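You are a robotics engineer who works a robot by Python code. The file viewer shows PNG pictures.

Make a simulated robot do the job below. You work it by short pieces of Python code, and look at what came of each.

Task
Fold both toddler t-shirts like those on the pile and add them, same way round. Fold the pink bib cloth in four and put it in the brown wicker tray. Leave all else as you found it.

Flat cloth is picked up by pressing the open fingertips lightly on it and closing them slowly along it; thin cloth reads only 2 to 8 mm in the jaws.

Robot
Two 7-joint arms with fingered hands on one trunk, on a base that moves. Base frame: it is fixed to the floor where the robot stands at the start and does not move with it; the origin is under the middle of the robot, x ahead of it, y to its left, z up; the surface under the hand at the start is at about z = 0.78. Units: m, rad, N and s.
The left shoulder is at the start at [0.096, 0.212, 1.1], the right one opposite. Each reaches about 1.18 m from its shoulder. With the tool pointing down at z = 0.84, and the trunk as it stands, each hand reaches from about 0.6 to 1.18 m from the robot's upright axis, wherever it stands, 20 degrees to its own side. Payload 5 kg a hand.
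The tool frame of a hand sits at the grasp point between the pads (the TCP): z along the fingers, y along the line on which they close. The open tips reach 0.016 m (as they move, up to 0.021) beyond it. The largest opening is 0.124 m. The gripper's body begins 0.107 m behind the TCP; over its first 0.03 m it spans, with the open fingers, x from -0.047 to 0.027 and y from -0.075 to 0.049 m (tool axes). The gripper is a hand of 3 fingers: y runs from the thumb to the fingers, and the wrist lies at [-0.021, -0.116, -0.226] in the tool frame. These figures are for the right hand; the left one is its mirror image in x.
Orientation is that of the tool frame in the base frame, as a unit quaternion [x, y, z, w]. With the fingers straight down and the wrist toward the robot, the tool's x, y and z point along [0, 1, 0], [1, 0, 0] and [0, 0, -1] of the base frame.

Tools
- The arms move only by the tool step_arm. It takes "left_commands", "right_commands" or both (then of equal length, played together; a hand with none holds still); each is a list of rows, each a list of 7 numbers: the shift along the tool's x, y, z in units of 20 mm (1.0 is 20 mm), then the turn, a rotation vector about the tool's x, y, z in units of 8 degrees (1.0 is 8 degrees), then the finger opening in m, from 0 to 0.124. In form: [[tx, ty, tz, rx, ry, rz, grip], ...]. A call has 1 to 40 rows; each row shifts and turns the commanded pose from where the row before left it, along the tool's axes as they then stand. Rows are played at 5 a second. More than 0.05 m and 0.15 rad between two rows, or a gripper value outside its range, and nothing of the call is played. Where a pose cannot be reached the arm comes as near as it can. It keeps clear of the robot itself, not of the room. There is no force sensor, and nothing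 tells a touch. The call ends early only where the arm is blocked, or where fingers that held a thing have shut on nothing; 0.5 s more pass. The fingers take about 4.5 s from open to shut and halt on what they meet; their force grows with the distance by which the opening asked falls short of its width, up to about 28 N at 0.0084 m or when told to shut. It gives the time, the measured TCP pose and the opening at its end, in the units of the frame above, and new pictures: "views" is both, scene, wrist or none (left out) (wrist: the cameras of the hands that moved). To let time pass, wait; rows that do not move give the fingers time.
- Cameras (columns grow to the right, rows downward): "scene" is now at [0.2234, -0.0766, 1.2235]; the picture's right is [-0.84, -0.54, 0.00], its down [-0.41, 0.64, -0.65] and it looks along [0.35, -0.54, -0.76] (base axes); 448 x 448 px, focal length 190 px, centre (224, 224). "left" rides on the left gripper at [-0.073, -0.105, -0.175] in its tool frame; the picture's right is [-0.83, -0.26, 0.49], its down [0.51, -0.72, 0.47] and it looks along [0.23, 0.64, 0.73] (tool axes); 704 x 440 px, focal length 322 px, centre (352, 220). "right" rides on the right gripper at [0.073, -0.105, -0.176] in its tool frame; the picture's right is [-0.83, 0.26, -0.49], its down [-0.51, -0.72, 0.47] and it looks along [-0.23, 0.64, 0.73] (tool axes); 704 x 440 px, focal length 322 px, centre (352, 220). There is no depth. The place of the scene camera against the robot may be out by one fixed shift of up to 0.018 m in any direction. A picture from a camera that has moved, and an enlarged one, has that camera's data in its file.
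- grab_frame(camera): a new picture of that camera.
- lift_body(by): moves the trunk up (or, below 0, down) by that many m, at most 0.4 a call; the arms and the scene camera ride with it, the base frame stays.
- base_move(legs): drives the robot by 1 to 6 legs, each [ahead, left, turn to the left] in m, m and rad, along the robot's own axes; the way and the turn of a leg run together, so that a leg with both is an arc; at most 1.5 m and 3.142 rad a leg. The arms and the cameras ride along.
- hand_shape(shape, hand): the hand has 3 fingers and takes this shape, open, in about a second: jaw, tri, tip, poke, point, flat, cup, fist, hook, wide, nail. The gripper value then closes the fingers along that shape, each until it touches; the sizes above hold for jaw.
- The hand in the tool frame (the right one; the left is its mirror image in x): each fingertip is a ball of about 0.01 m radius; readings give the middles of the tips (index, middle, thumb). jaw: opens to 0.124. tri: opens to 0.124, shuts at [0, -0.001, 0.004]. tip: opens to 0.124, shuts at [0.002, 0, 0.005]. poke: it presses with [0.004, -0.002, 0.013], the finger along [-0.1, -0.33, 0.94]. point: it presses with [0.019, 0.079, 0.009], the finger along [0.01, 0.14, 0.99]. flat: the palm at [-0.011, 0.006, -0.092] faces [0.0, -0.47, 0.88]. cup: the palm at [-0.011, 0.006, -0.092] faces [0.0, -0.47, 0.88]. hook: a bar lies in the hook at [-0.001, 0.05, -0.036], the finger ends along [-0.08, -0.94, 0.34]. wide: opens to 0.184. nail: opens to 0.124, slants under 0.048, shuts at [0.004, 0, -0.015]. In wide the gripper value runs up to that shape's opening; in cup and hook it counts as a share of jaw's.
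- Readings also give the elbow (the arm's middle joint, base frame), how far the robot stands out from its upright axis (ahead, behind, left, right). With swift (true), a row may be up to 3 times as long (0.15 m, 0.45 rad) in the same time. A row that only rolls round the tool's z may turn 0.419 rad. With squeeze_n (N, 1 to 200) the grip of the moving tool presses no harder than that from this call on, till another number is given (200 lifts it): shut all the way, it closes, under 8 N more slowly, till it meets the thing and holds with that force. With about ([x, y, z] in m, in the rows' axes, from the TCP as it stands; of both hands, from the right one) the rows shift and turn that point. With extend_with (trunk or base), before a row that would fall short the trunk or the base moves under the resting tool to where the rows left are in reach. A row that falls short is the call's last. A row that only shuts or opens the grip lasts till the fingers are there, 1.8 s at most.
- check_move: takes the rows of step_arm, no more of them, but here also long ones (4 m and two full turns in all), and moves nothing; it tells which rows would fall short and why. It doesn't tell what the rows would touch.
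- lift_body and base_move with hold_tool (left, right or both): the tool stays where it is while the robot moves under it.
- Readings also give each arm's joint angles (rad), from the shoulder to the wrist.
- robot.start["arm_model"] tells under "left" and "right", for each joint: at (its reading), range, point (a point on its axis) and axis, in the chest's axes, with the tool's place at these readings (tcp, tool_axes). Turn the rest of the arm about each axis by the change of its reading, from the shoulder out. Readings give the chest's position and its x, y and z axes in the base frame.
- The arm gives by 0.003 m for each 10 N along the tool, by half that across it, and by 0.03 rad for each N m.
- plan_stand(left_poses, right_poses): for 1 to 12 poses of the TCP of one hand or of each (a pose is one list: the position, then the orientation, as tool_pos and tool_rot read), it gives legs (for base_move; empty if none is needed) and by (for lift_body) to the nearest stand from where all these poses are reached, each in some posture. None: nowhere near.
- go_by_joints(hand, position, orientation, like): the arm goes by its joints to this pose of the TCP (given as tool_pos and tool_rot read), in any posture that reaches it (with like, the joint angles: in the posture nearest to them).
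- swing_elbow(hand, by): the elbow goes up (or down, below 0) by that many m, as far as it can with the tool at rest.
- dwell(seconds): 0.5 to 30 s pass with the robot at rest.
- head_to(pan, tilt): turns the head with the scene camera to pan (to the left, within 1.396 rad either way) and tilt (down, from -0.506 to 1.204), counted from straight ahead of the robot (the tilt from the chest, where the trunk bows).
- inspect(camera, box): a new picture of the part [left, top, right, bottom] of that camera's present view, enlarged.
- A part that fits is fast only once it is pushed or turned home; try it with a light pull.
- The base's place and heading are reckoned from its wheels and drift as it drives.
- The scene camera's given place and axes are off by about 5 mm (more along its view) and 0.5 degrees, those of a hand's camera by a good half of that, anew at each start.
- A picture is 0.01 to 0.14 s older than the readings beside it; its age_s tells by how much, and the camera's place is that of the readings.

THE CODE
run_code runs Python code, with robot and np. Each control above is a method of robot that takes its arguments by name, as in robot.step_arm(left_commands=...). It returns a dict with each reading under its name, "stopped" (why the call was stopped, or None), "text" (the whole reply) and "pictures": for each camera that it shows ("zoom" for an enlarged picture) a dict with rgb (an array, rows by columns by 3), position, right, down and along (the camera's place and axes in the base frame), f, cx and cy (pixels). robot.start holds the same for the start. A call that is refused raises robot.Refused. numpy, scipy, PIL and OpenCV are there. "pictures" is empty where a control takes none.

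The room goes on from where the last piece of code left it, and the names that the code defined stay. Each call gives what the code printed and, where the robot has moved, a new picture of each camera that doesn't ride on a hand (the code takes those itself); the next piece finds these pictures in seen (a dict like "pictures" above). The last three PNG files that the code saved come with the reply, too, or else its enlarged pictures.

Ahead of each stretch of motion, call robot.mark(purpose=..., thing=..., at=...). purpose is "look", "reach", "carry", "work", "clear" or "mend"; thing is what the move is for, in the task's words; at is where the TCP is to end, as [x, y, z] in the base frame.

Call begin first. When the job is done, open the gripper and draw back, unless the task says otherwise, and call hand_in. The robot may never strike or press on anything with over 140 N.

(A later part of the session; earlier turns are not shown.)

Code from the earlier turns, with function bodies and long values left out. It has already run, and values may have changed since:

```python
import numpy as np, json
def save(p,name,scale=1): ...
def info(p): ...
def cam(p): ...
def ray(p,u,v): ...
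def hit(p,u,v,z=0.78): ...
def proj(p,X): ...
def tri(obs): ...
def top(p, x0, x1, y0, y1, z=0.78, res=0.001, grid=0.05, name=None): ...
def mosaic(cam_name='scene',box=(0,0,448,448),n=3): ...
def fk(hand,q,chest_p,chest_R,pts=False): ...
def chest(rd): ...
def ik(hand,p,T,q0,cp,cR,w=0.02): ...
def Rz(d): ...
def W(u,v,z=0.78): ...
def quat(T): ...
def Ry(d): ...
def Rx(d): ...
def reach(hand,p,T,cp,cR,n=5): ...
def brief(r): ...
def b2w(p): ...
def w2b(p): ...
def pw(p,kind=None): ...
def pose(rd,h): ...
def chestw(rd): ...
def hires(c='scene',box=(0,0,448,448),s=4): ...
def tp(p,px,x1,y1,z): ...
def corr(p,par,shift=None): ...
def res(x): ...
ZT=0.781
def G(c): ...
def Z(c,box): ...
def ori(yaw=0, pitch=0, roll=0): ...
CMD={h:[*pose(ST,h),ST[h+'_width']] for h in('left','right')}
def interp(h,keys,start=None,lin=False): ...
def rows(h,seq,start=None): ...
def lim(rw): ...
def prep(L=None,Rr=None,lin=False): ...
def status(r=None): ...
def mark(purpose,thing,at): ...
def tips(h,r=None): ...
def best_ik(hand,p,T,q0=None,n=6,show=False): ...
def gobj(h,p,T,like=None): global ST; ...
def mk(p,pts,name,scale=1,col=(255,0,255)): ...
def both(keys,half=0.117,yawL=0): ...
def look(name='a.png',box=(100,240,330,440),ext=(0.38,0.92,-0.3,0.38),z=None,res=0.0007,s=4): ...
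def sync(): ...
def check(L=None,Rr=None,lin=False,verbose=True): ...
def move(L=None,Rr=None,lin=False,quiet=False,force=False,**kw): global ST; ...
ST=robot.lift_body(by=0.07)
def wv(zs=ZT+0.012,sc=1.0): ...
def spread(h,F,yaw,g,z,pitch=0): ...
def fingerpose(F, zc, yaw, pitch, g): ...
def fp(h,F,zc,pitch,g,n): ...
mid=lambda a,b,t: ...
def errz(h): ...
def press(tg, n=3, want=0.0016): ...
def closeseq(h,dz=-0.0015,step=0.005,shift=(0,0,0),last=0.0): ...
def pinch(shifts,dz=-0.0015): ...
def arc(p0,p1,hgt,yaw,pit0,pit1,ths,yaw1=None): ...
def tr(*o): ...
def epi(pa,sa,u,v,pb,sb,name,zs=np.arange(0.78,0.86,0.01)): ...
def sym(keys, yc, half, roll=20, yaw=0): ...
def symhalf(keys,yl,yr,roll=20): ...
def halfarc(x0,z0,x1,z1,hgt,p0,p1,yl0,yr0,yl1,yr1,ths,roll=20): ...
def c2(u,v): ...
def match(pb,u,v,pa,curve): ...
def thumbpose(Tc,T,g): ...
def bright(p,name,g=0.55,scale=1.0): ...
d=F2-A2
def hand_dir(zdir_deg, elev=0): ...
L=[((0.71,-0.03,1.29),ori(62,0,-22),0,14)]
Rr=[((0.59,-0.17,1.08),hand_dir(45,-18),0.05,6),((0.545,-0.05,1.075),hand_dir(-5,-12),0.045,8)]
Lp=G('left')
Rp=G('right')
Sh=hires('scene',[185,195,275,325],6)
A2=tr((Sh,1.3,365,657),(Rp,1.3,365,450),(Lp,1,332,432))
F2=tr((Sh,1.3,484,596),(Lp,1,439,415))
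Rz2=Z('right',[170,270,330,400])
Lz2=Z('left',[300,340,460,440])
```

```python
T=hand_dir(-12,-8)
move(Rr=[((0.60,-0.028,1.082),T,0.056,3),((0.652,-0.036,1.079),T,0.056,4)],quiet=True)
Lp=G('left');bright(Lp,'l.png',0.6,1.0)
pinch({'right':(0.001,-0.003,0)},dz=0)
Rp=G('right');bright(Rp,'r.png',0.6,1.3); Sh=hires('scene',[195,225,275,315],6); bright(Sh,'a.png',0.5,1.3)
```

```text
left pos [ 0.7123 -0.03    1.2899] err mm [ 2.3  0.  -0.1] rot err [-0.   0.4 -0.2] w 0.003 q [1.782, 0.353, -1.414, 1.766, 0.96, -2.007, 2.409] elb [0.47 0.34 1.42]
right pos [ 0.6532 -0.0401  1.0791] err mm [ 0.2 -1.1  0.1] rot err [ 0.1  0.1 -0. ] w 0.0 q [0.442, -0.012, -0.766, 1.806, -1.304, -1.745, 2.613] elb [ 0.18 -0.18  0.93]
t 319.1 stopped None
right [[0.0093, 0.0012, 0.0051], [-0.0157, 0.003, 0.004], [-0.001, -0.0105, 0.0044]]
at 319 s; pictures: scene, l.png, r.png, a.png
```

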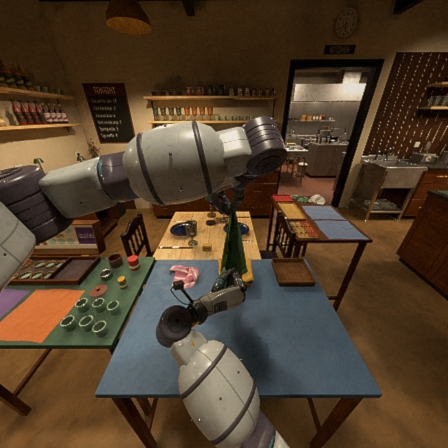

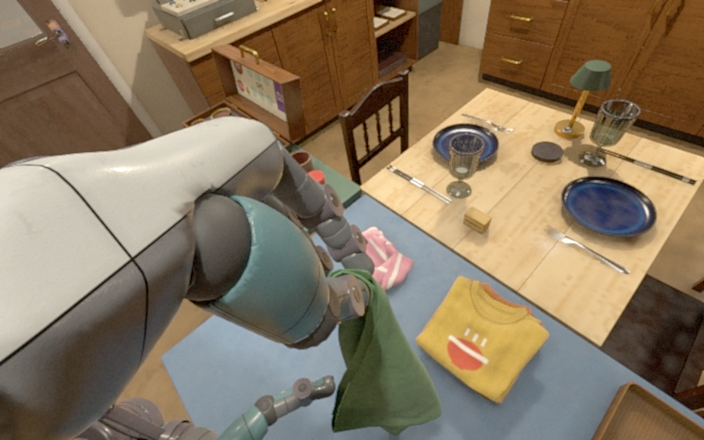

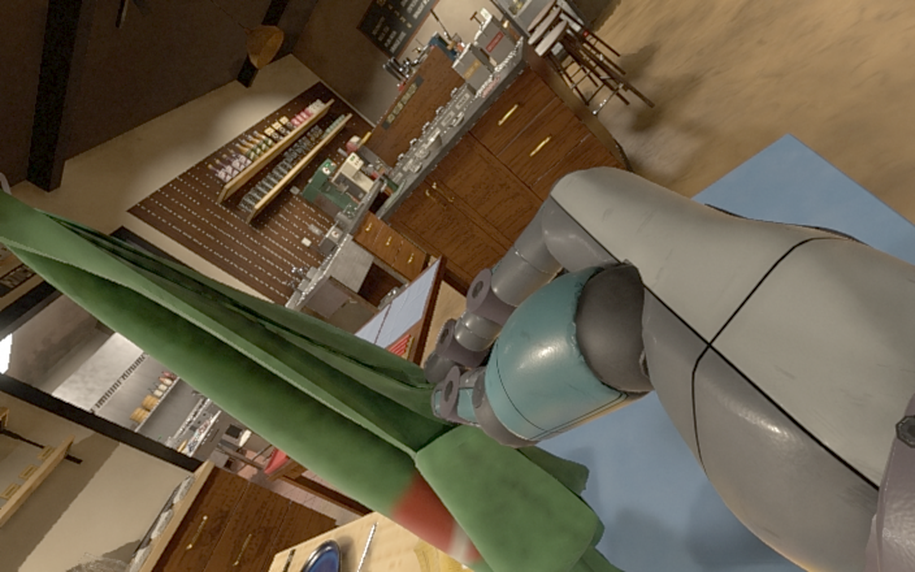

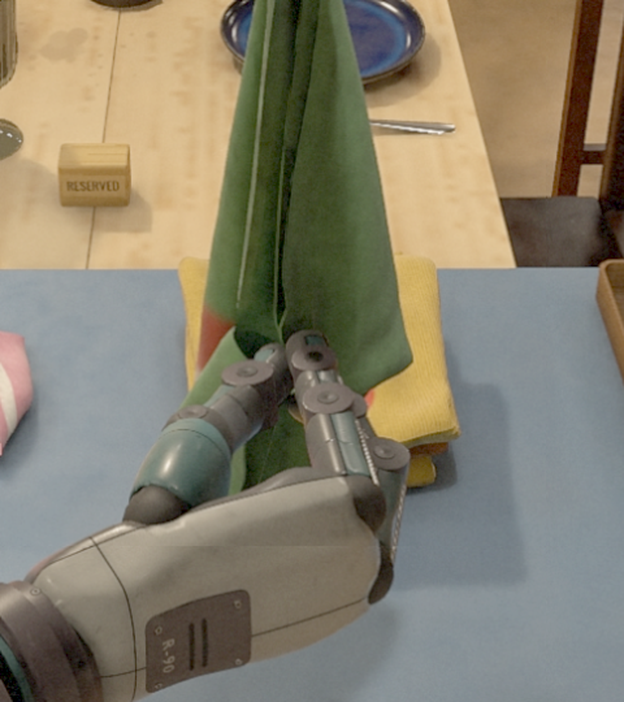

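```python
mark('work','green toddler t-shirt, spread by the hem',(0.66,-0.12,1.23))
L=[((0.70,0.02,1.28),ori(30,0,-22),0,7),((0.68,0.07,1.27),ori(5,0,-22),0,7),((0.66,0.115,1.235),ori(0,0,-18),0,8)]
Rr=[((0.63,-0.075,1.10),hand_dir(35,-18),0,7),((0.64,-0.105,1.15),hand_dir(75,-38),0,7),((0.66,-0.115,1.24),ori(0,0,18),0,8)]
print([round(np.linalg.norm(a[0]-b[0]),3) for a,b in zip(interp('left',L),interp('right',Rr))])
move(L,Rr)
Lp=G('left');Rp=G('right');bright(Lp,'l.png',0.6,1.0);bright(Rp,'r.png',0.6,1.0); Sh=hires('scene',[150,195,300,335],5); bright(Sh,'a.png',0.55,1.2)
```

```text
[np.float64(0.218), np.float64(0.218), np.float64(0.217), np.float64(0.216), np.float64(0.216), np.float64(0.215), np.float64(0.215), np.float64(0.215), np.float64(0.215), np.float64(0.215), np.float64(0.215), np.float64(0.215), np.float64(0.216), np.float64(0.216), np.float64(0.216), np.float64(0.216), np.float64(0.216), np.float64(0.217), np.float64(0.219), np.float64(0.222), np.float64(0.225), np.float64(0.23)]
left pos [0.6617 0.1157 1.2352] err mm [1.7 0.7 0.2] rot err [0.1 0.1 0. ] w 0.003 q [1.738, 0.951, -1.45, 2.046, 1.173, -1.162, 1.276] elb [0.32 0.58 1.39]
right pos [ 0.6602 -0.1164  1.2401] err mm [ 0.2 -1.4  0.1] rot err [-0.1  0.3 -0.2] w 0.0 q [1.318, 0.838, -0.909, 2.051, 1.047, -1.454, 1.147] elb [ 0.33 -0.55  1.26]
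t 324.1 stopped None
at 326 s; pictures: scene, l.png, r.png, a.png
```

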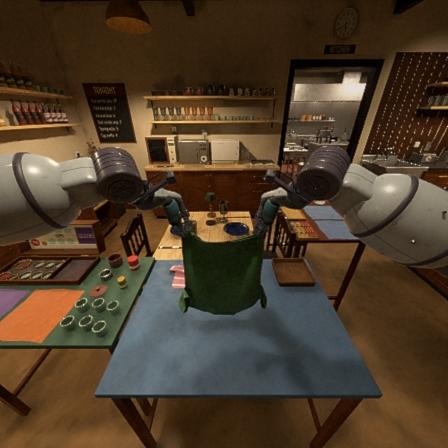

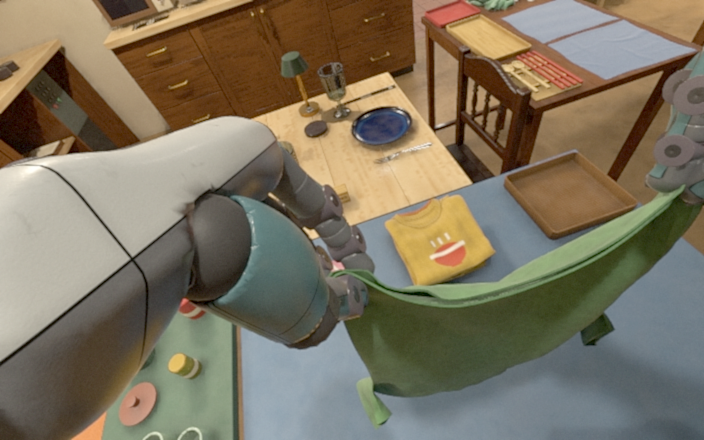

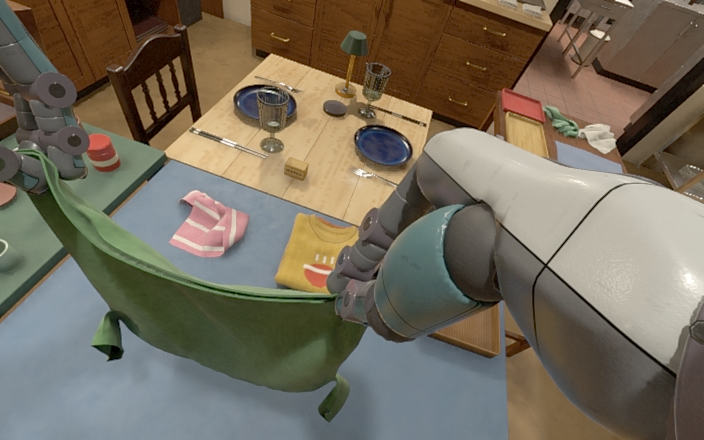

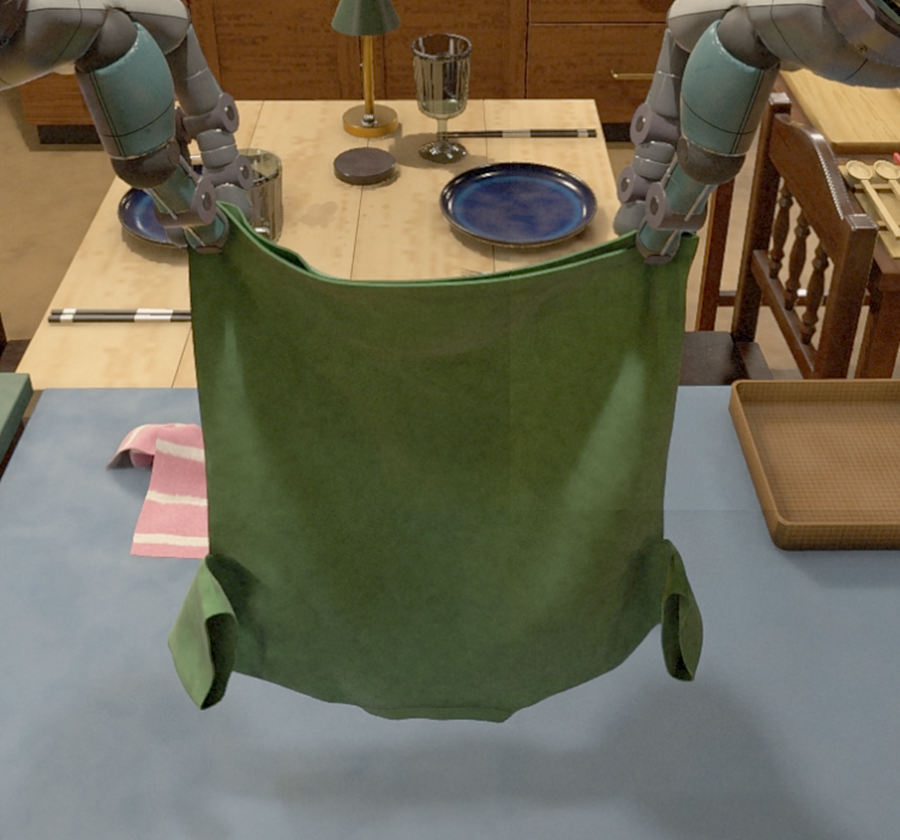

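```python
print(hit(Sh,440/1.2,719/1.2,0.85),hit(Sh,440/1.2,719/1.2,0.87))
tr((Sh,1.2,205,708),(Lp,1,380,426),(Rp,1,113,360)); tr((Sh,1.2,685,680),(Lp,1,586,345),(Rp,1,328,421))
for xn,pt in[(0.39,-25),(0.41,-20),(0.43,-20),(0.45,-15)]:
    k=sym([(0.53,1.22,-10,0,5),(xn,1.17,pt,0,5),(xn+0.05,1.09,pt,0,4),(0.65,0.92,-20,0,9),(0.815,0.81,-25,0,8)],0.0,0.123,roll=18)
    print(xn,pt); check(**k)
```

```text
[ 0.65387244 -0.00543803  0.85      ] [ 0.63972017 -0.00558916  0.87      ]
[0.6211 0.1466 0.909 ] [0.0053 0.0082 0.0073]
[ 0.6347 -0.159   0.9098] [0.0038 0.0047 0.0045]
0.39 -25
rows 31 {'left': (0.0378, 0.052), 'right': (0.0378, 0.052)} every row is in reach
0.41 -20
rows 31 {'left': (0.0329, 0.035), 'right': (0.0329, 0.035)} every row is in reach
0.43 -20
rows 31 {'left': (0.0286, 0.035), 'right': (0.0286, 0.035)} every row is in reach
0.45 -15
rows 31 {'left': (0.0303, 0.035), 'right': (0.0303, 0.035)} every row is in reach
at 326 s; pictures: scene
```

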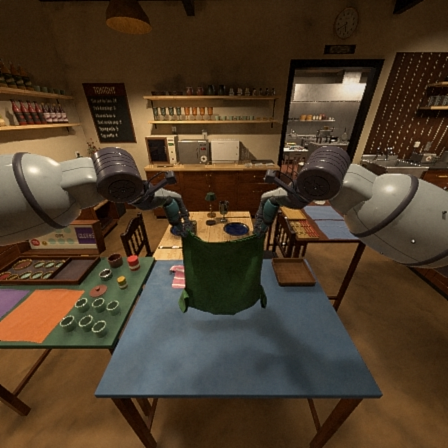

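```python
mark('work','green toddler t-shirt, lay flat face down',(0.808,-0.123,0.81))
k=sym([(0.55,1.225,-12,0,5),(0.42,1.20,-25,0,7),(0.392,1.165,-26,0,3),(0.41,1.125,-26,0,3),(0.47,1.075,-25,0,3),(0.60,0.96,-22,0,8)],0.0,0.124,roll=18)
move(**k)
Lp=G('left');Rp=G('right');bright(Lp,'l.png',0.6,1.0);bright(Rp,'r.png',0.6,1.0); Sh=hires('scene',[130,260,320,440],4); bright(Sh,'a.png',0.6,1.2)
```

```text
left pos [0.6004 0.1246 0.9583] err mm [0.4 0.6 0.8] rot err [ 0.3  0.2 -0.4] w 0.003 q [1.457, 0.908, -1.646, 1.908, 1.208, -1.014, 1.227] elb [0.32 0.56 1.29]
right pos [ 0.5991 -0.1255  0.9626] err mm [-0.9 -1.5  0.1] rot err [-0.1  0.3  0.1] w 0.0 q [1.009, 0.845, -1.059, 1.915, 1.068, -1.307, 1.094] elb [ 0.28 -0.55  1.17]
t 332.7 stopped None
at 333 s; pictures: scene, l.png, r.png, a.png
```

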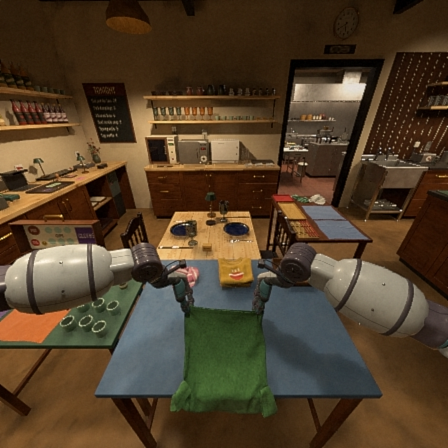

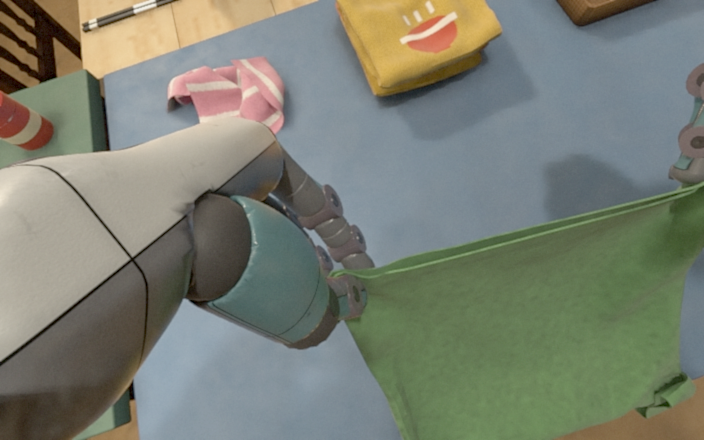

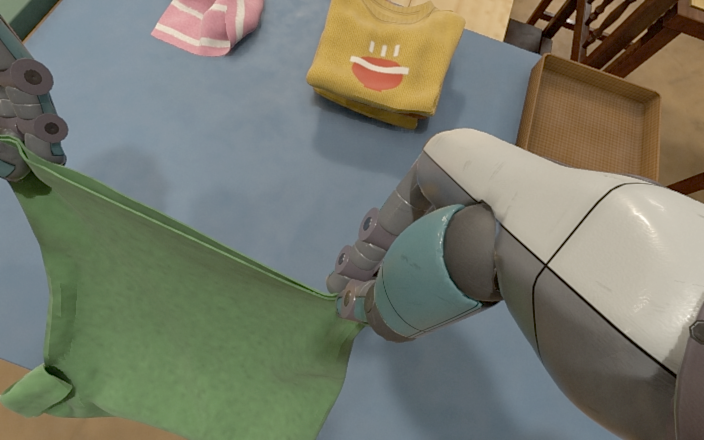

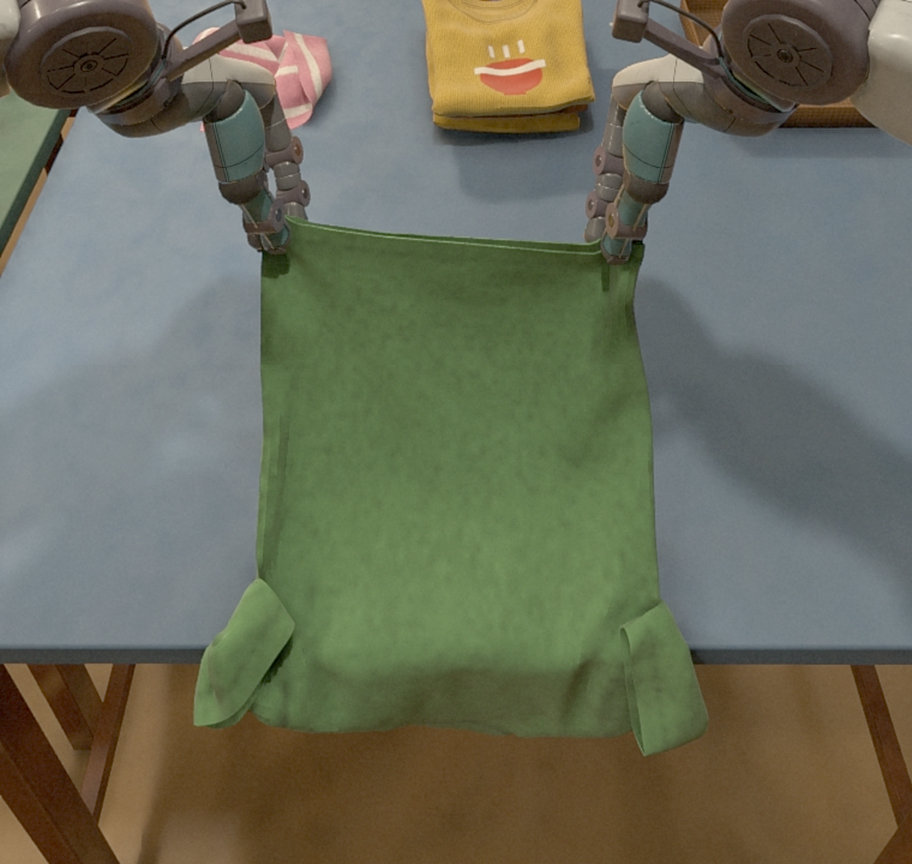

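```python
k=sym([(0.70,0.875,-16,0,6),(0.765,0.828,-12,0,5),(0.795,0.808,-10,0,4)],0.0,0.125,roll=18)
move(**k,quiet=True)
Sp=look('b.png')
mark('clear','green toddler t-shirt',(0.66,-0.24,0.92))
k=sym([(0.793,0.811,-10,0.016,3,0,0.125),(0.792,0.818,-8,0.026,2,0,0.127),(0.793,0.86,-4,0.03,3,0,0.135),(0.70,0.92,0,0.035,6,0,0.26)],0.0,0.125,roll=18)
try: move(**k)
except RuntimeError as e: print(e)
Sp=look(ext=(0.36,0.92,-0.32,0.32)); bright(Sp,'c.png',0.6,1.0)
```

```text
left pos [0.6997 0.2606 0.919 ] err mm [-0.3  0.6  1.5] rot err [ 0.   0.4 -0.2] w 0.0356 q [1.34, 1.056, -1.621, 1.759, 0.915, -0.613, 1.107] elb [0.26 0.61 1.28]
right pos [ 0.6983 -0.2625  0.9234] err mm [-1.7 -2.5  0.9] rot err [0. 0. 0.] w 0.0327 q [0.883, 0.998, -1.004, 1.773, 0.888, -0.826, 0.88] elb [ 0.22 -0.6   1.18]
t 341.6 stopped None
at 342 s; pictures: scene, b.png, a.png, c.png
```

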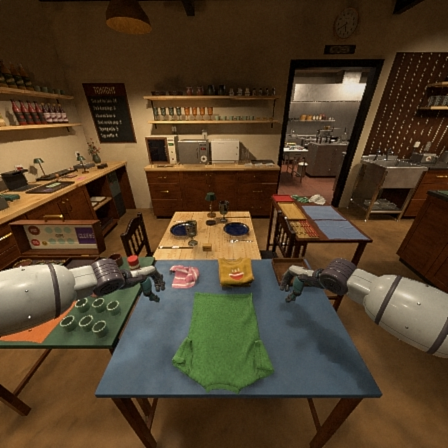

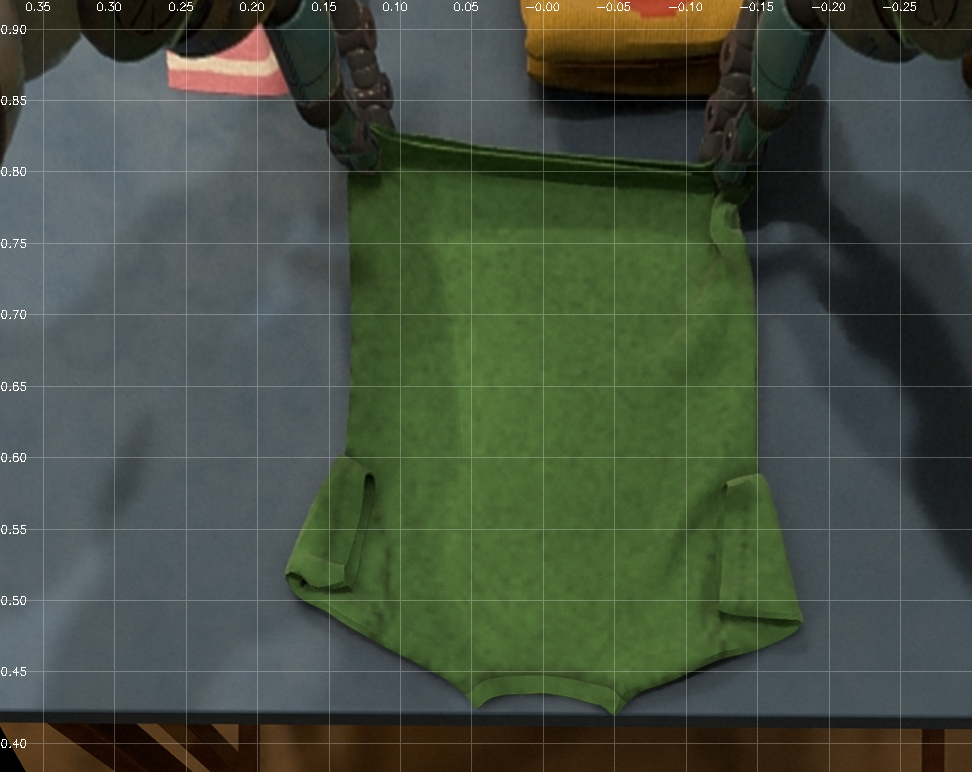

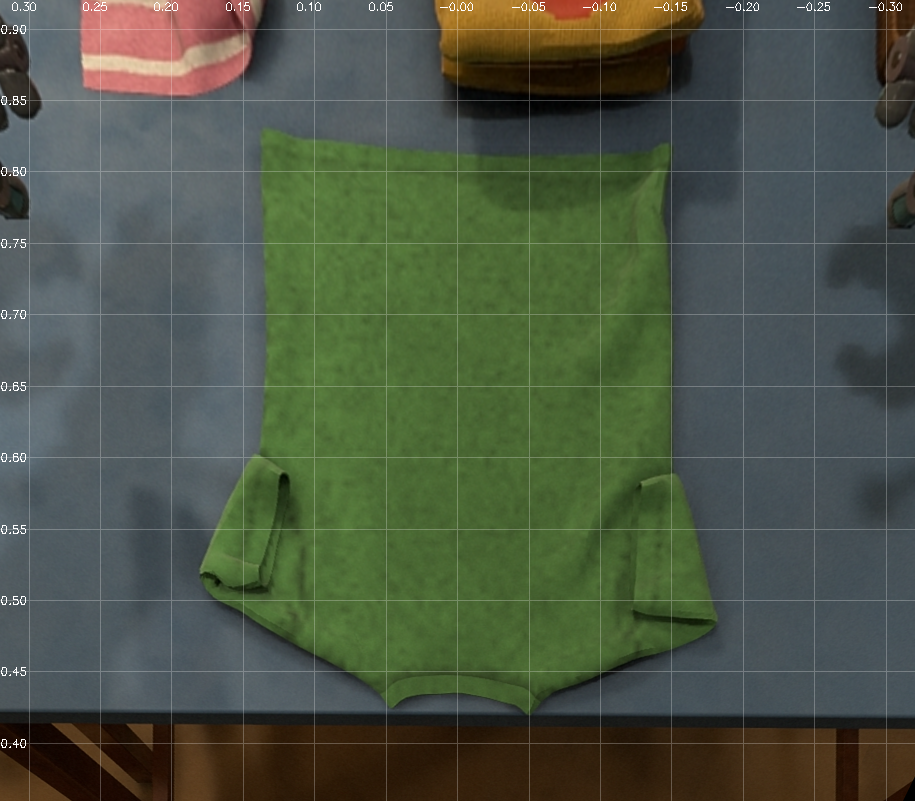

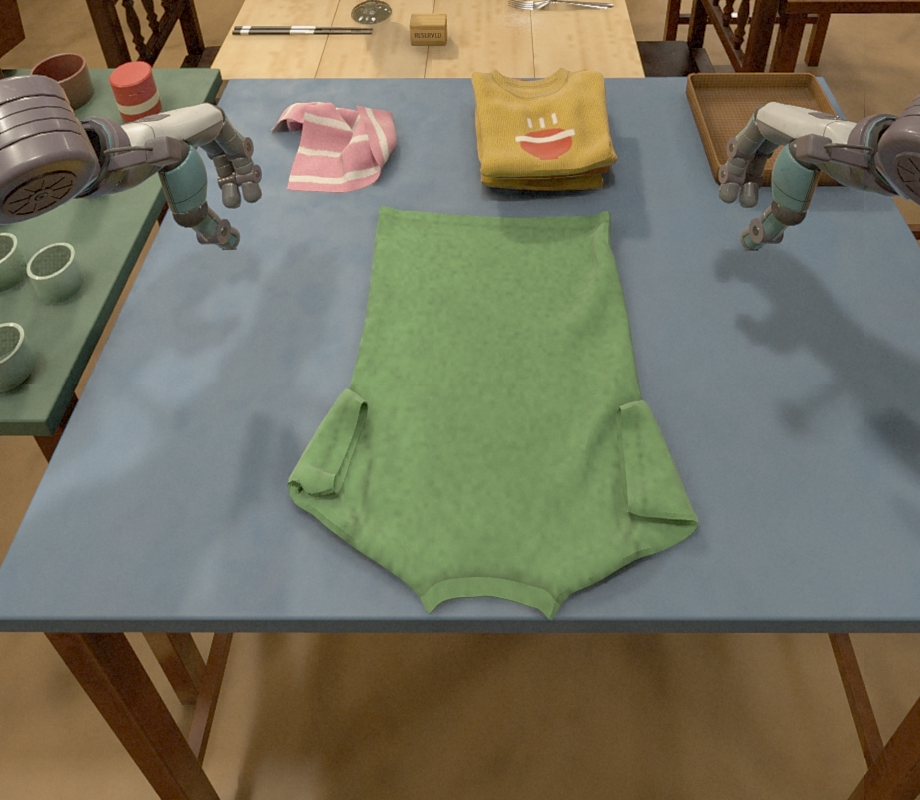

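```python
mark('reach','green toddler t-shirt, left sleeve',(0.533,0.156,0.797))
Rr=[((0.60,-0.05,0.91),ori(45,0,6),0.028,8),((0.535,0.135,0.865),ori(76,0,0),0.024,7),((0.533,0.155,0.828),ori(78,0,0),0.024,3)]
L=[((0.76,0.27,0.90),ori(-45,0,-8),0.03,9),((0.785,0.21,0.86),ori(-72,0,0),0.03,9)]
move(L,Rr)
t=tips('right'); g=t.copy(); g[:,2]=ZT+0.006
Rp=G('right'); Rp['rgb']=255*(np.asarray(Rp['rgb'])/255.)**0.6; mk(Rp,list(t)+list(g),'r.png',1.4)
Lp=G('left'); bright(Lp,'l.png',0.6,1.2)
```

```text
left pos [0.7852 0.2109 0.8593] err mm [ 0.2  0.9 -0.7] rot err [-0.1  0.3 -0.2] w 0.0311 q [1.306, 0.661, -1.499, 1.086, 1.972, -0.895, -1.112] elb [0.38 0.48 1.22]
right pos [0.5319 0.1533 0.8277] err mm [-1.1 -1.7 -0.3] rot err [-0.2  0.1  0.1] w 0.0243 q [1.049, 0.415, -1.438, 1.703, 1.035, -0.867, -0.124] elb [ 0.37 -0.37  1.1 ]
t 346.3 stopped None
at 346 s; pictures: scene, r.png, l.png
```

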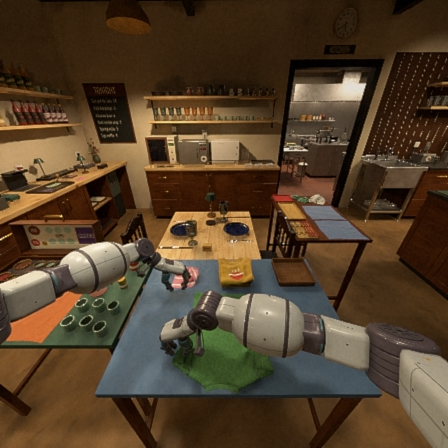

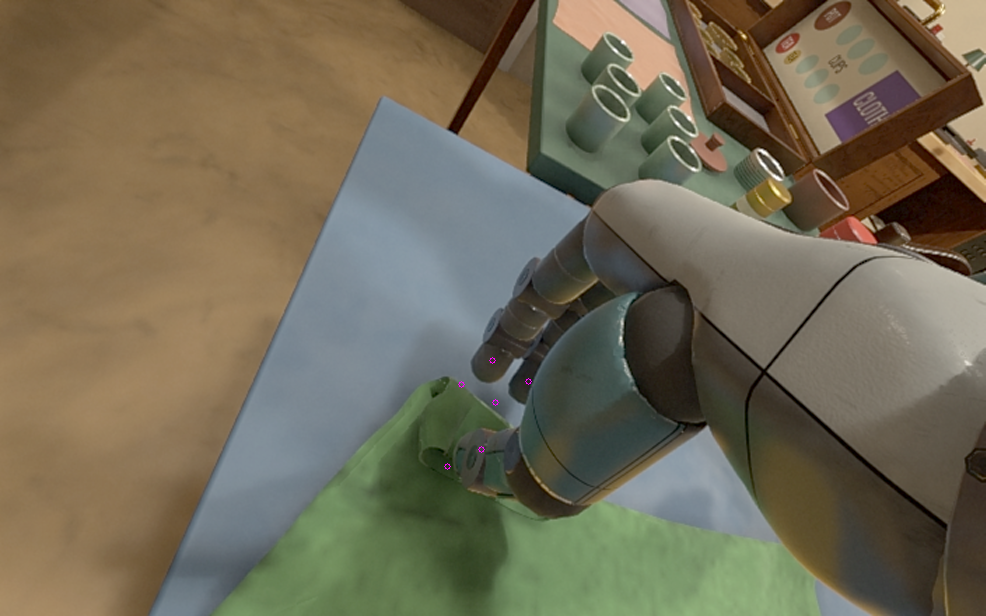

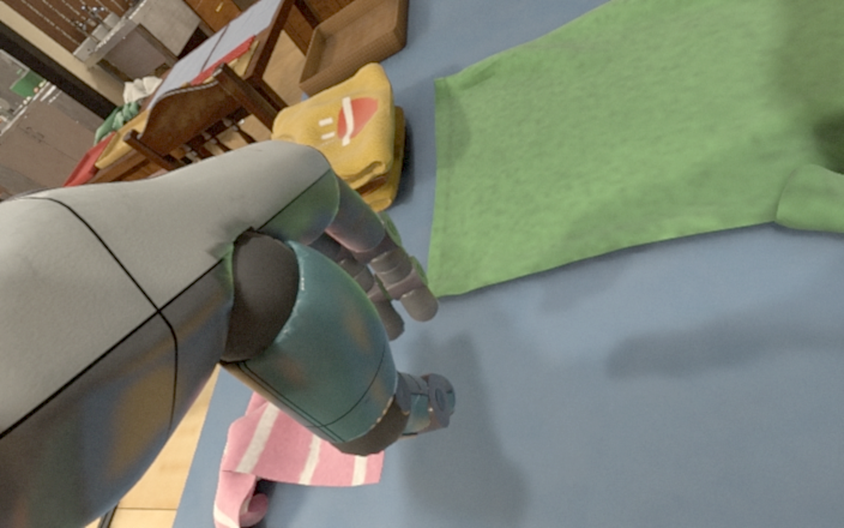

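```python
press({'right':(0.534,0.157,0.796)},n=4)
pinch({'right':(-0.001,-0.004,0)})
mark('work','green toddler t-shirt, fold left side in',(0.533,0.012,0.815))
ths=np.linspace(0,180,15)[1:]
Ra=arc((0.533,0.153,0.799),(0.533,0.012,0.815),0.058,78,0,36,ths,yaw1=95)
move(Rr=Ra[:11])
Lp=G('left'); bright(Lp,'l.png',0.6,1.2); Rp=G('right'); bright(Rp,'r.png',0.6,1.2)
def look2(name='a.png',ext=(0.38,0.90,-0.25,0.25),z=None,res=0.0006,box=(130,250,320,420)):
    p=hires('scene',box,4); q=dict(p); q['rgb']=255*(p['rgb']/255.)**0.7; top(q,*ext,z=ZT+0.004 if z is None else z,res=res,name=name); return p
Sp=look2()
```

```text
{'right': (np.float64(0.796), np.float64(1.8))}
left pos [0.7856 0.211  0.8604] err mm [0.6 1.  0.4] rot err [-0.1  0.3 -0.2] w 0.0311 q [1.309, 0.663, -1.497, 1.087, 1.97, -0.895, -1.11] elb [0.38 0.48 1.22]
right pos [0.5315 0.1514 0.7955] err mm [-1.5 -1.6  1. ] rot err [-0.2  0.1  0.1] w 0.0076 q [1.025, 0.408, -1.459, 1.656, 1.026, -0.82, -0.154] elb [ 0.36 -0.37  1.09]
t 349.4 stopped None
right [[0.008, 0.0115, 0.004], [-0.0149, 0.0097, 0.0032], [0.0001, -0.0069, 0.0017]]
left pos [0.7861 0.2113 0.8606] err mm [1.1 1.3 0.6] rot err [-0.1  0.3 -0.2] w 0.0311 q [1.311, 0.663, -1.497, 1.089, 1.97, -0.895, -1.108] elb [0.38 0.48 1.22]
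right pos [0.5325 0.0257 0.8497] err mm [-0.5 -1.7  0.3] rot err [ 0.1 -0.1  0.1] w 0.0051 q [0.812, 0.707, -1.162, 1.677, 1.995, -0.731, -1.312] elb [ 0.26 -0.5   1.08]
t 352.2 stopped None
at 352 s; pictures: scene, l.png, r.png, a.png
```

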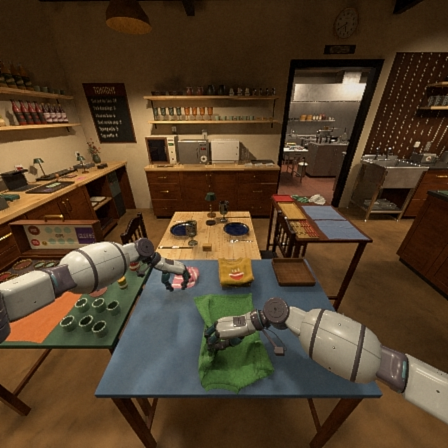

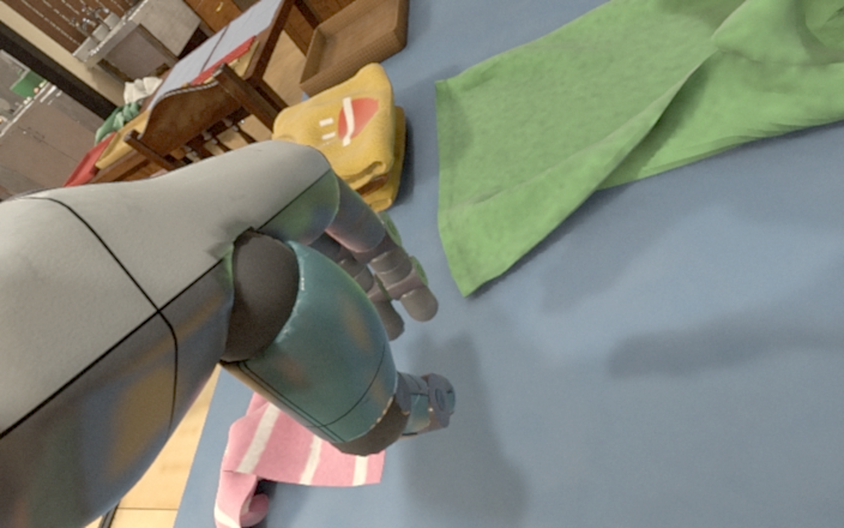

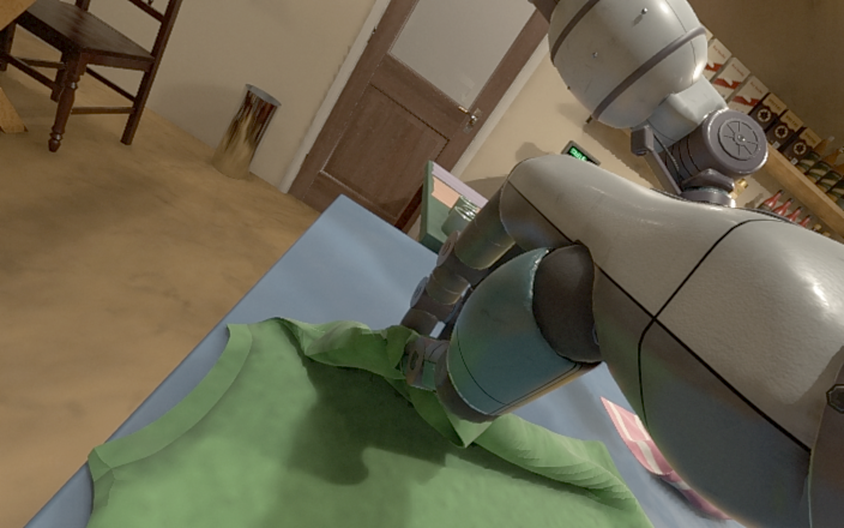

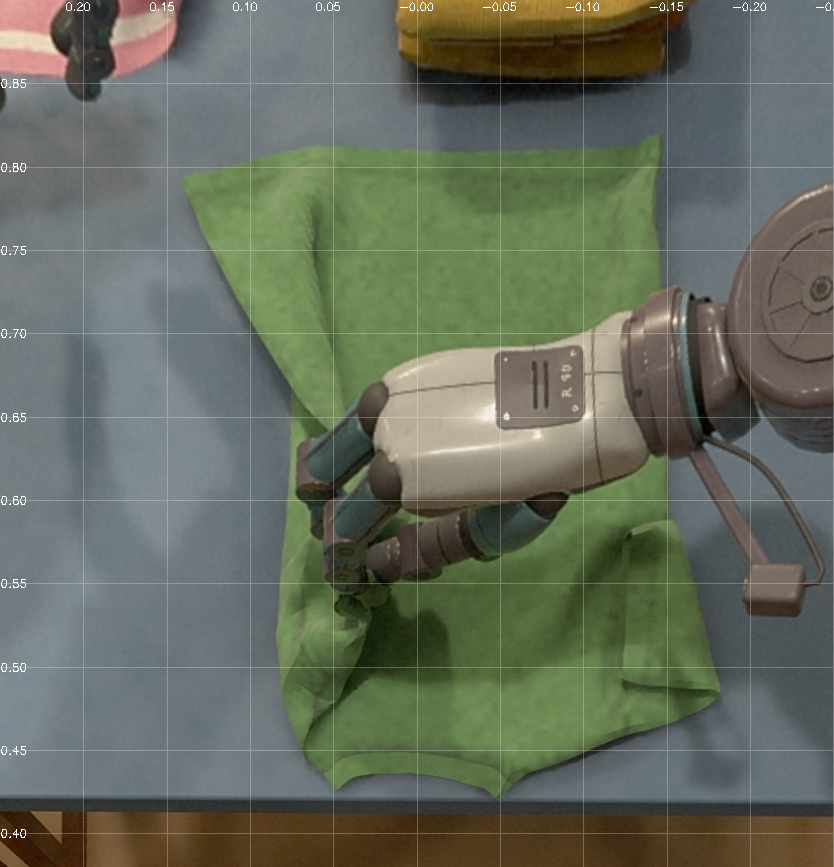

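```python
curve=np.array([proj(Sp,np.array([x,y,ZT+0.004])) for x,y in[(0.793,0.139),(0.77,0.131),(0.75,0.122),(0.725,0.110),(0.70,0.098),(0.665,0.076)]])
for uv in[(466,297),(497,274),(530,248),(565,219),(600,189)]:
    d,X=match(Lp,uv[0]/1.2,uv[1]/1.2,Sp,curve); print(uv,X.round(3),round(d,1))
```

```text
(466, 297) [0.789 0.137 0.776] 0.1
(497, 274) [0.76  0.126 0.781] 0.2
(530, 248) [0.731 0.113 0.784] 0.1
(565, 219) [0.701 0.099 0.79 ] 0.2
(600, 189) [0.673 0.083 0.791] 0.2
at 352 s; pictures: none, as the robot has not moved
```

```python
mark('reach','green toddler t-shirt, left hem corner',(0.783,0.113,0.795))
L=[((0.782,0.135,0.845),ori(-95,0),0.024,4),((0.781,0.113,0.815),ori(-100,0),0.023,3)]
Rr=[((0.533,0.014,0.835),ori(93,32),0,3),((0.533,0.007,0.816),ori(95,36),0,4)]
move(L,Rr)
t=tips('left'); g=t.copy(); g[:,2]=ZT+0.004
Lp=G('left'); Lp['rgb']=255*(np.asarray(Lp['rgb'])/255.)**0.6; mk(Lp,list(t)+list(g),'l.png',1.4); Sp=look2()
```

```text
left pos [0.781  0.1144 0.8154] err mm [0.  1.4 0.4] rot err [-0.2 -0.  -0. ] w 0.0254 q [1.276, 0.38, -1.459, 0.764, 2.016, -1.182, -1.595] elb [0.43 0.35 1.19]
right pos [0.5315 0.0056 0.8167] err mm [-1.5 -1.4  0.7] rot err [0.1 0.2 0. ] w 0.0051 q [0.693, 0.654, -1.033, 1.511, 2.189, -0.911, -1.611] elb [ 0.24 -0.48  1.05]
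t 354.4 stopped None
at 354 s; pictures: scene, l.png, a.png
```

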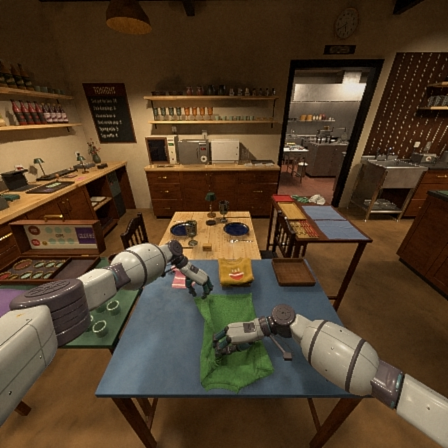

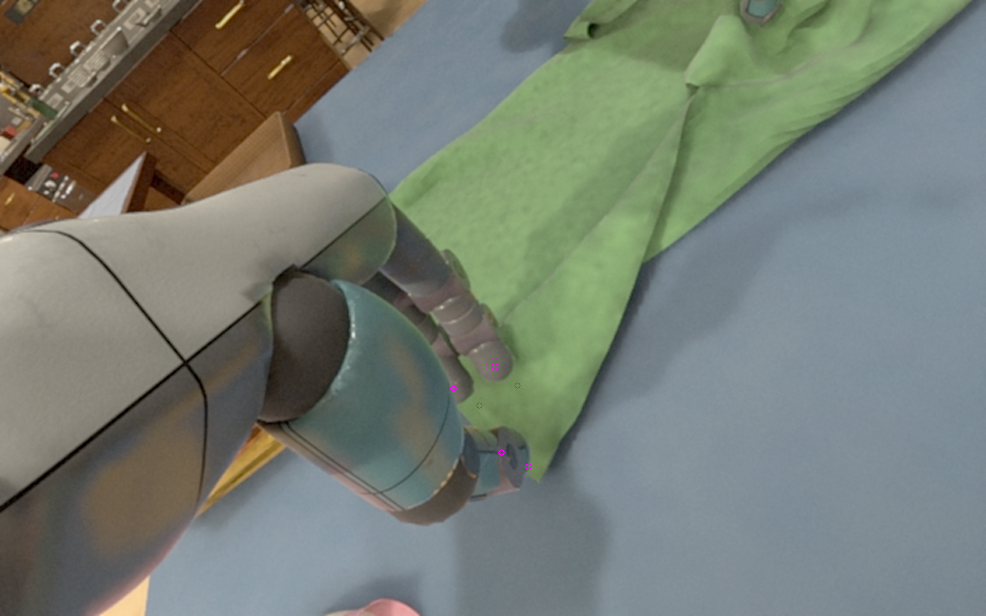

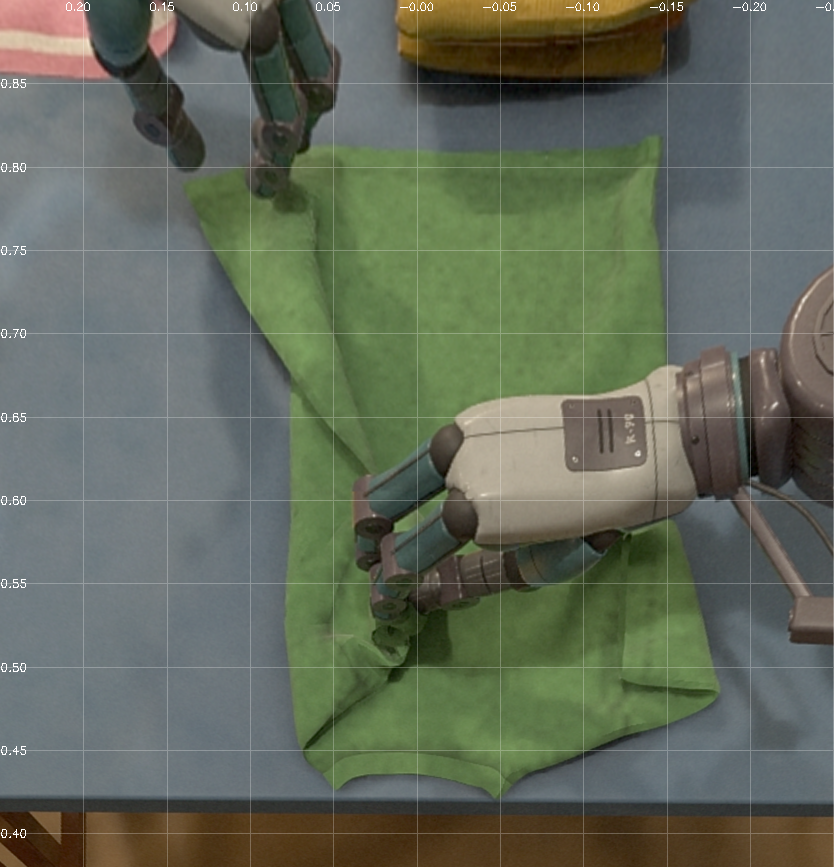

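```python
press({'left':(0.780,0.113,0.7918)},n=3)
pinch({'left':(0,-0.003,0)})
mark('work','green toddler t-shirt, fold left side in',(0.797,0.038,0.808))
ths=np.linspace(0,180,11)[1:]
La=arc((0.780,0.110,0.794),(0.798,0.036,0.808),0.034,-100,0,-38,ths,yaw1=-80)
move(L=La[:9])
Lp=G('left'); bright(Lp,'l.png',0.6,1.2); Sp=look2()
```

```text
{'left': (np.float64(0.7918), np.float64(1.1))}
left pos [0.7801 0.1114 0.793 ] err mm [0.1 1.4 2.7] rot err [-0.3  0.2 -0. ] w 0.0057 q [1.262, 0.347, -1.477, 0.698, 2.042, -1.173, -1.642] elb [0.43 0.34 1.18]
right pos [0.531  0.0053 0.8162] err mm [-2.  -1.7  0.2] rot err [0.1 0.2 0.2] w 0.0051 q [0.693, 0.654, -1.033, 1.511, 2.187, -0.909, -1.611] elb [ 0.24 -0.48  1.05]
t 357.3 stopped None
left [[-0.0084, 0.0107, 0.0036], [0.0149, 0.006, 0.0011], [0.001, -0.0046, 0.0001]]
ENDED SHORT: t: 360.2
left_tool_pos: [0.6348, -0.4988, 0.8186]
left_tool_rot: [0.949, -0.112, 0.034, -0.292]
left_width: 0.0005
left_shape: jaw
left_fingertips: [[-0.0103, 0.0065, 0.004], [0.0156, 0.0059, 0.0043], [0.001, -0.0042, 0.0012]]
left_joint angles: [1.429, 0.091, -1.817, 0.681, 1.642, -1.154, -0.836]
left_elbow: [0.3921, -0.212, 1.235]
right_tool_pos: [0.3752, -0.4343, 0.8164]
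right_tool_rot: [0.133, 0.941, 0.307, 0.041]
right_width: 0.0051
right_shape: jaw
right_fingertips: [[0.0077, 0.0122, 0.003
left pos [0.7973 0.0384 0.8186] err mm [-0.3  0.6  0.4] rot err [-0.   0.  -0.4] w 0.0005 q [1.429, 0.091, -1.817, 0.681, 1.642, -1.154, -0.836] elb [0.47 0.22 1.24]
right pos [0.5318 0.0052 0.8164] err mm [-1.2 -1.8  0.4] rot err [0.1 0.3 0.1] w 0.0051 q [0.695, 0.656, -1.033, 1.515, 2.187, -0.909, -1.609] elb [ 0.24 -0.48  1.05]
t 360.2 stopped stopped in row 9 (left hand): the held thing left the tool; the commanded pose is now the measured one
Traceback (most recent call last):
  File "code105", line 7, in <module>
    move(L=La[:9])
    ~~~~^^^^^^^^^^
  File "code25", line 29, in move
    print('ENDED SHORT:',r['text'][:500]); status(); sync(); raise RuntimeError('ended short')
                                                             ^^^^^^^^^^^^^^^^^^^^^^^^^^^^^^^^^
RuntimeError: ended short
at 360 s; pictures: scene
```

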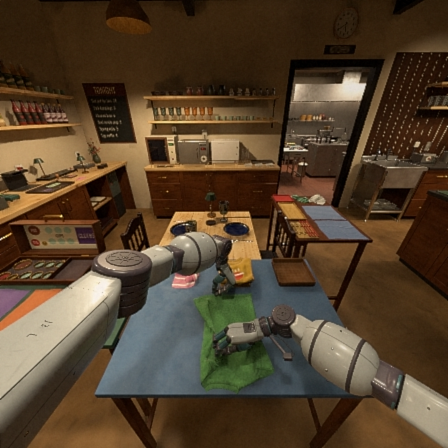

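```python
Lp=G('left'); bright(Lp,'l.png',0.6,1.3); Sp=look2()
```

```text
at 360 s; pictures: l.png, a.png
```

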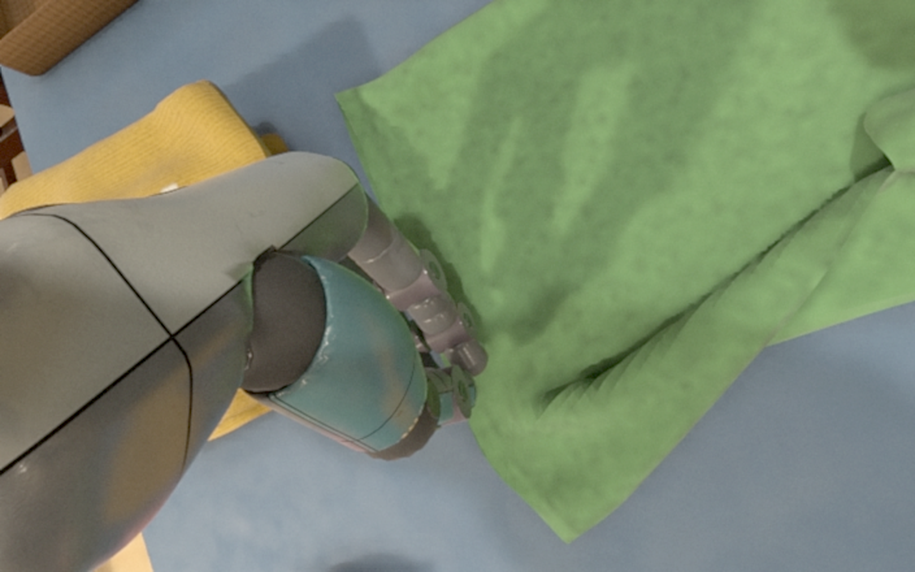

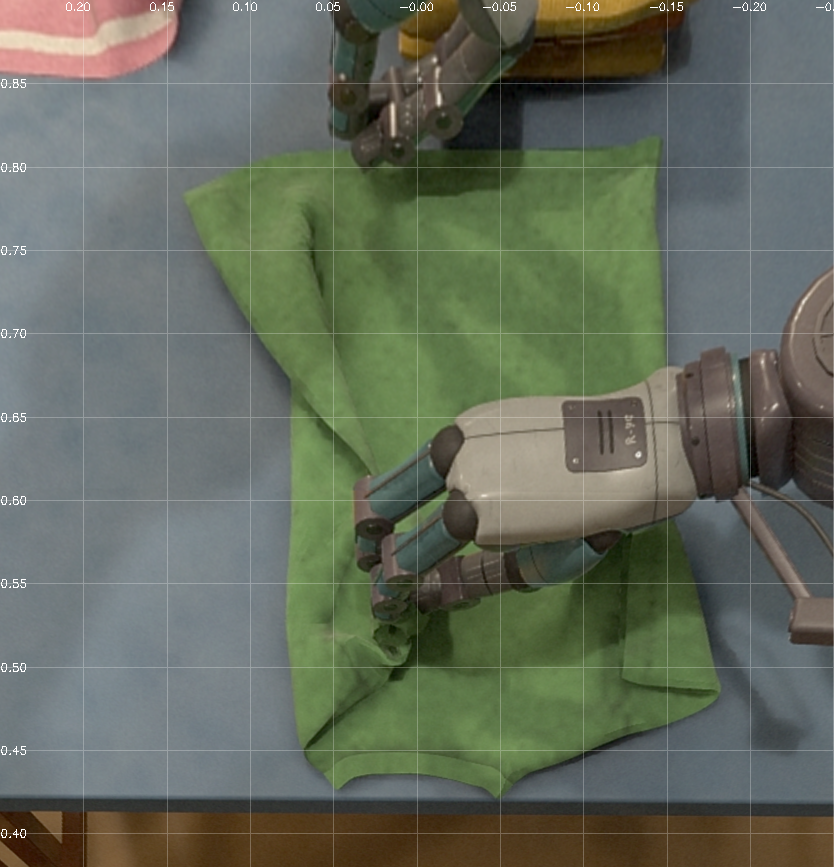

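```python
mark('mend','green toddler t-shirt, left hem corner',(0.776,0.10,0.795))
CMD['left'][2]=0.0
move(L=[((0.785,0.075,0.84),ori(-82,-18),0.018,4),((0.775,0.100,0.818),ori(-85,2),0.034,4)],quiet=True)
press({'left':(0.775,0.100,0.7905)},n=3,want=0.0025)
pinch({'left':(0,-0.002,0)},dz=-0.001)
move(L=[((0.780,0.092,0.818),ori(-84,-6),0,3)])
Lp=G('left'); bright(Lp,'l.png',0.6,1.3); Sp=look2()
```

```text
{'left': (np.float64(0.7905), np.float64(2.0))}
left pos [0.7747 0.098  0.7917] err mm [-0.3 -0.   2.2] rot err [-0.3 -0.1  0.3] w 0.0073 q [1.215, 0.45, -1.442, 0.916, 1.979, -0.948, -1.337] elb [0.4  0.39 1.17]
right pos [0.5312 0.0056 0.8164] err mm [-0.7  0.4  0. ] rot err [-0.  -0.1 -0. ] w 0.0051 q [0.693, 0.654, -1.033, 1.513, 2.187, -0.909, -1.611] elb [ 0.24 -0.48  1.05]
t 365.7 stopped None
left [[-0.0086, 0.0108, 0.0041], [0.0149, 0.0094, 0.0013], [0.0002, -0.0081, 0.0005]]
left pos [0.7807 0.0925 0.8177] err mm [ 0.7  0.5 -0.3] rot err [ 0. -0.  0.] w 0.0041 q [1.321, 0.44, -1.569, 0.981, 1.878, -0.946, -1.136] elb [0.42 0.38 1.2 ]
right pos [0.5324 0.0054 0.8164] err mm [0.6 0.2 0. ] rot err [ 0.  -0.1 -0. ] w 0.0051 q [0.696, 0.656, -1.031, 1.517, 2.187, -0.908, -1.607] elb [ 0.24 -0.48  1.05]
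t 366.8 stopped None
at 367 s; pictures: scene, l.png, a.png
```

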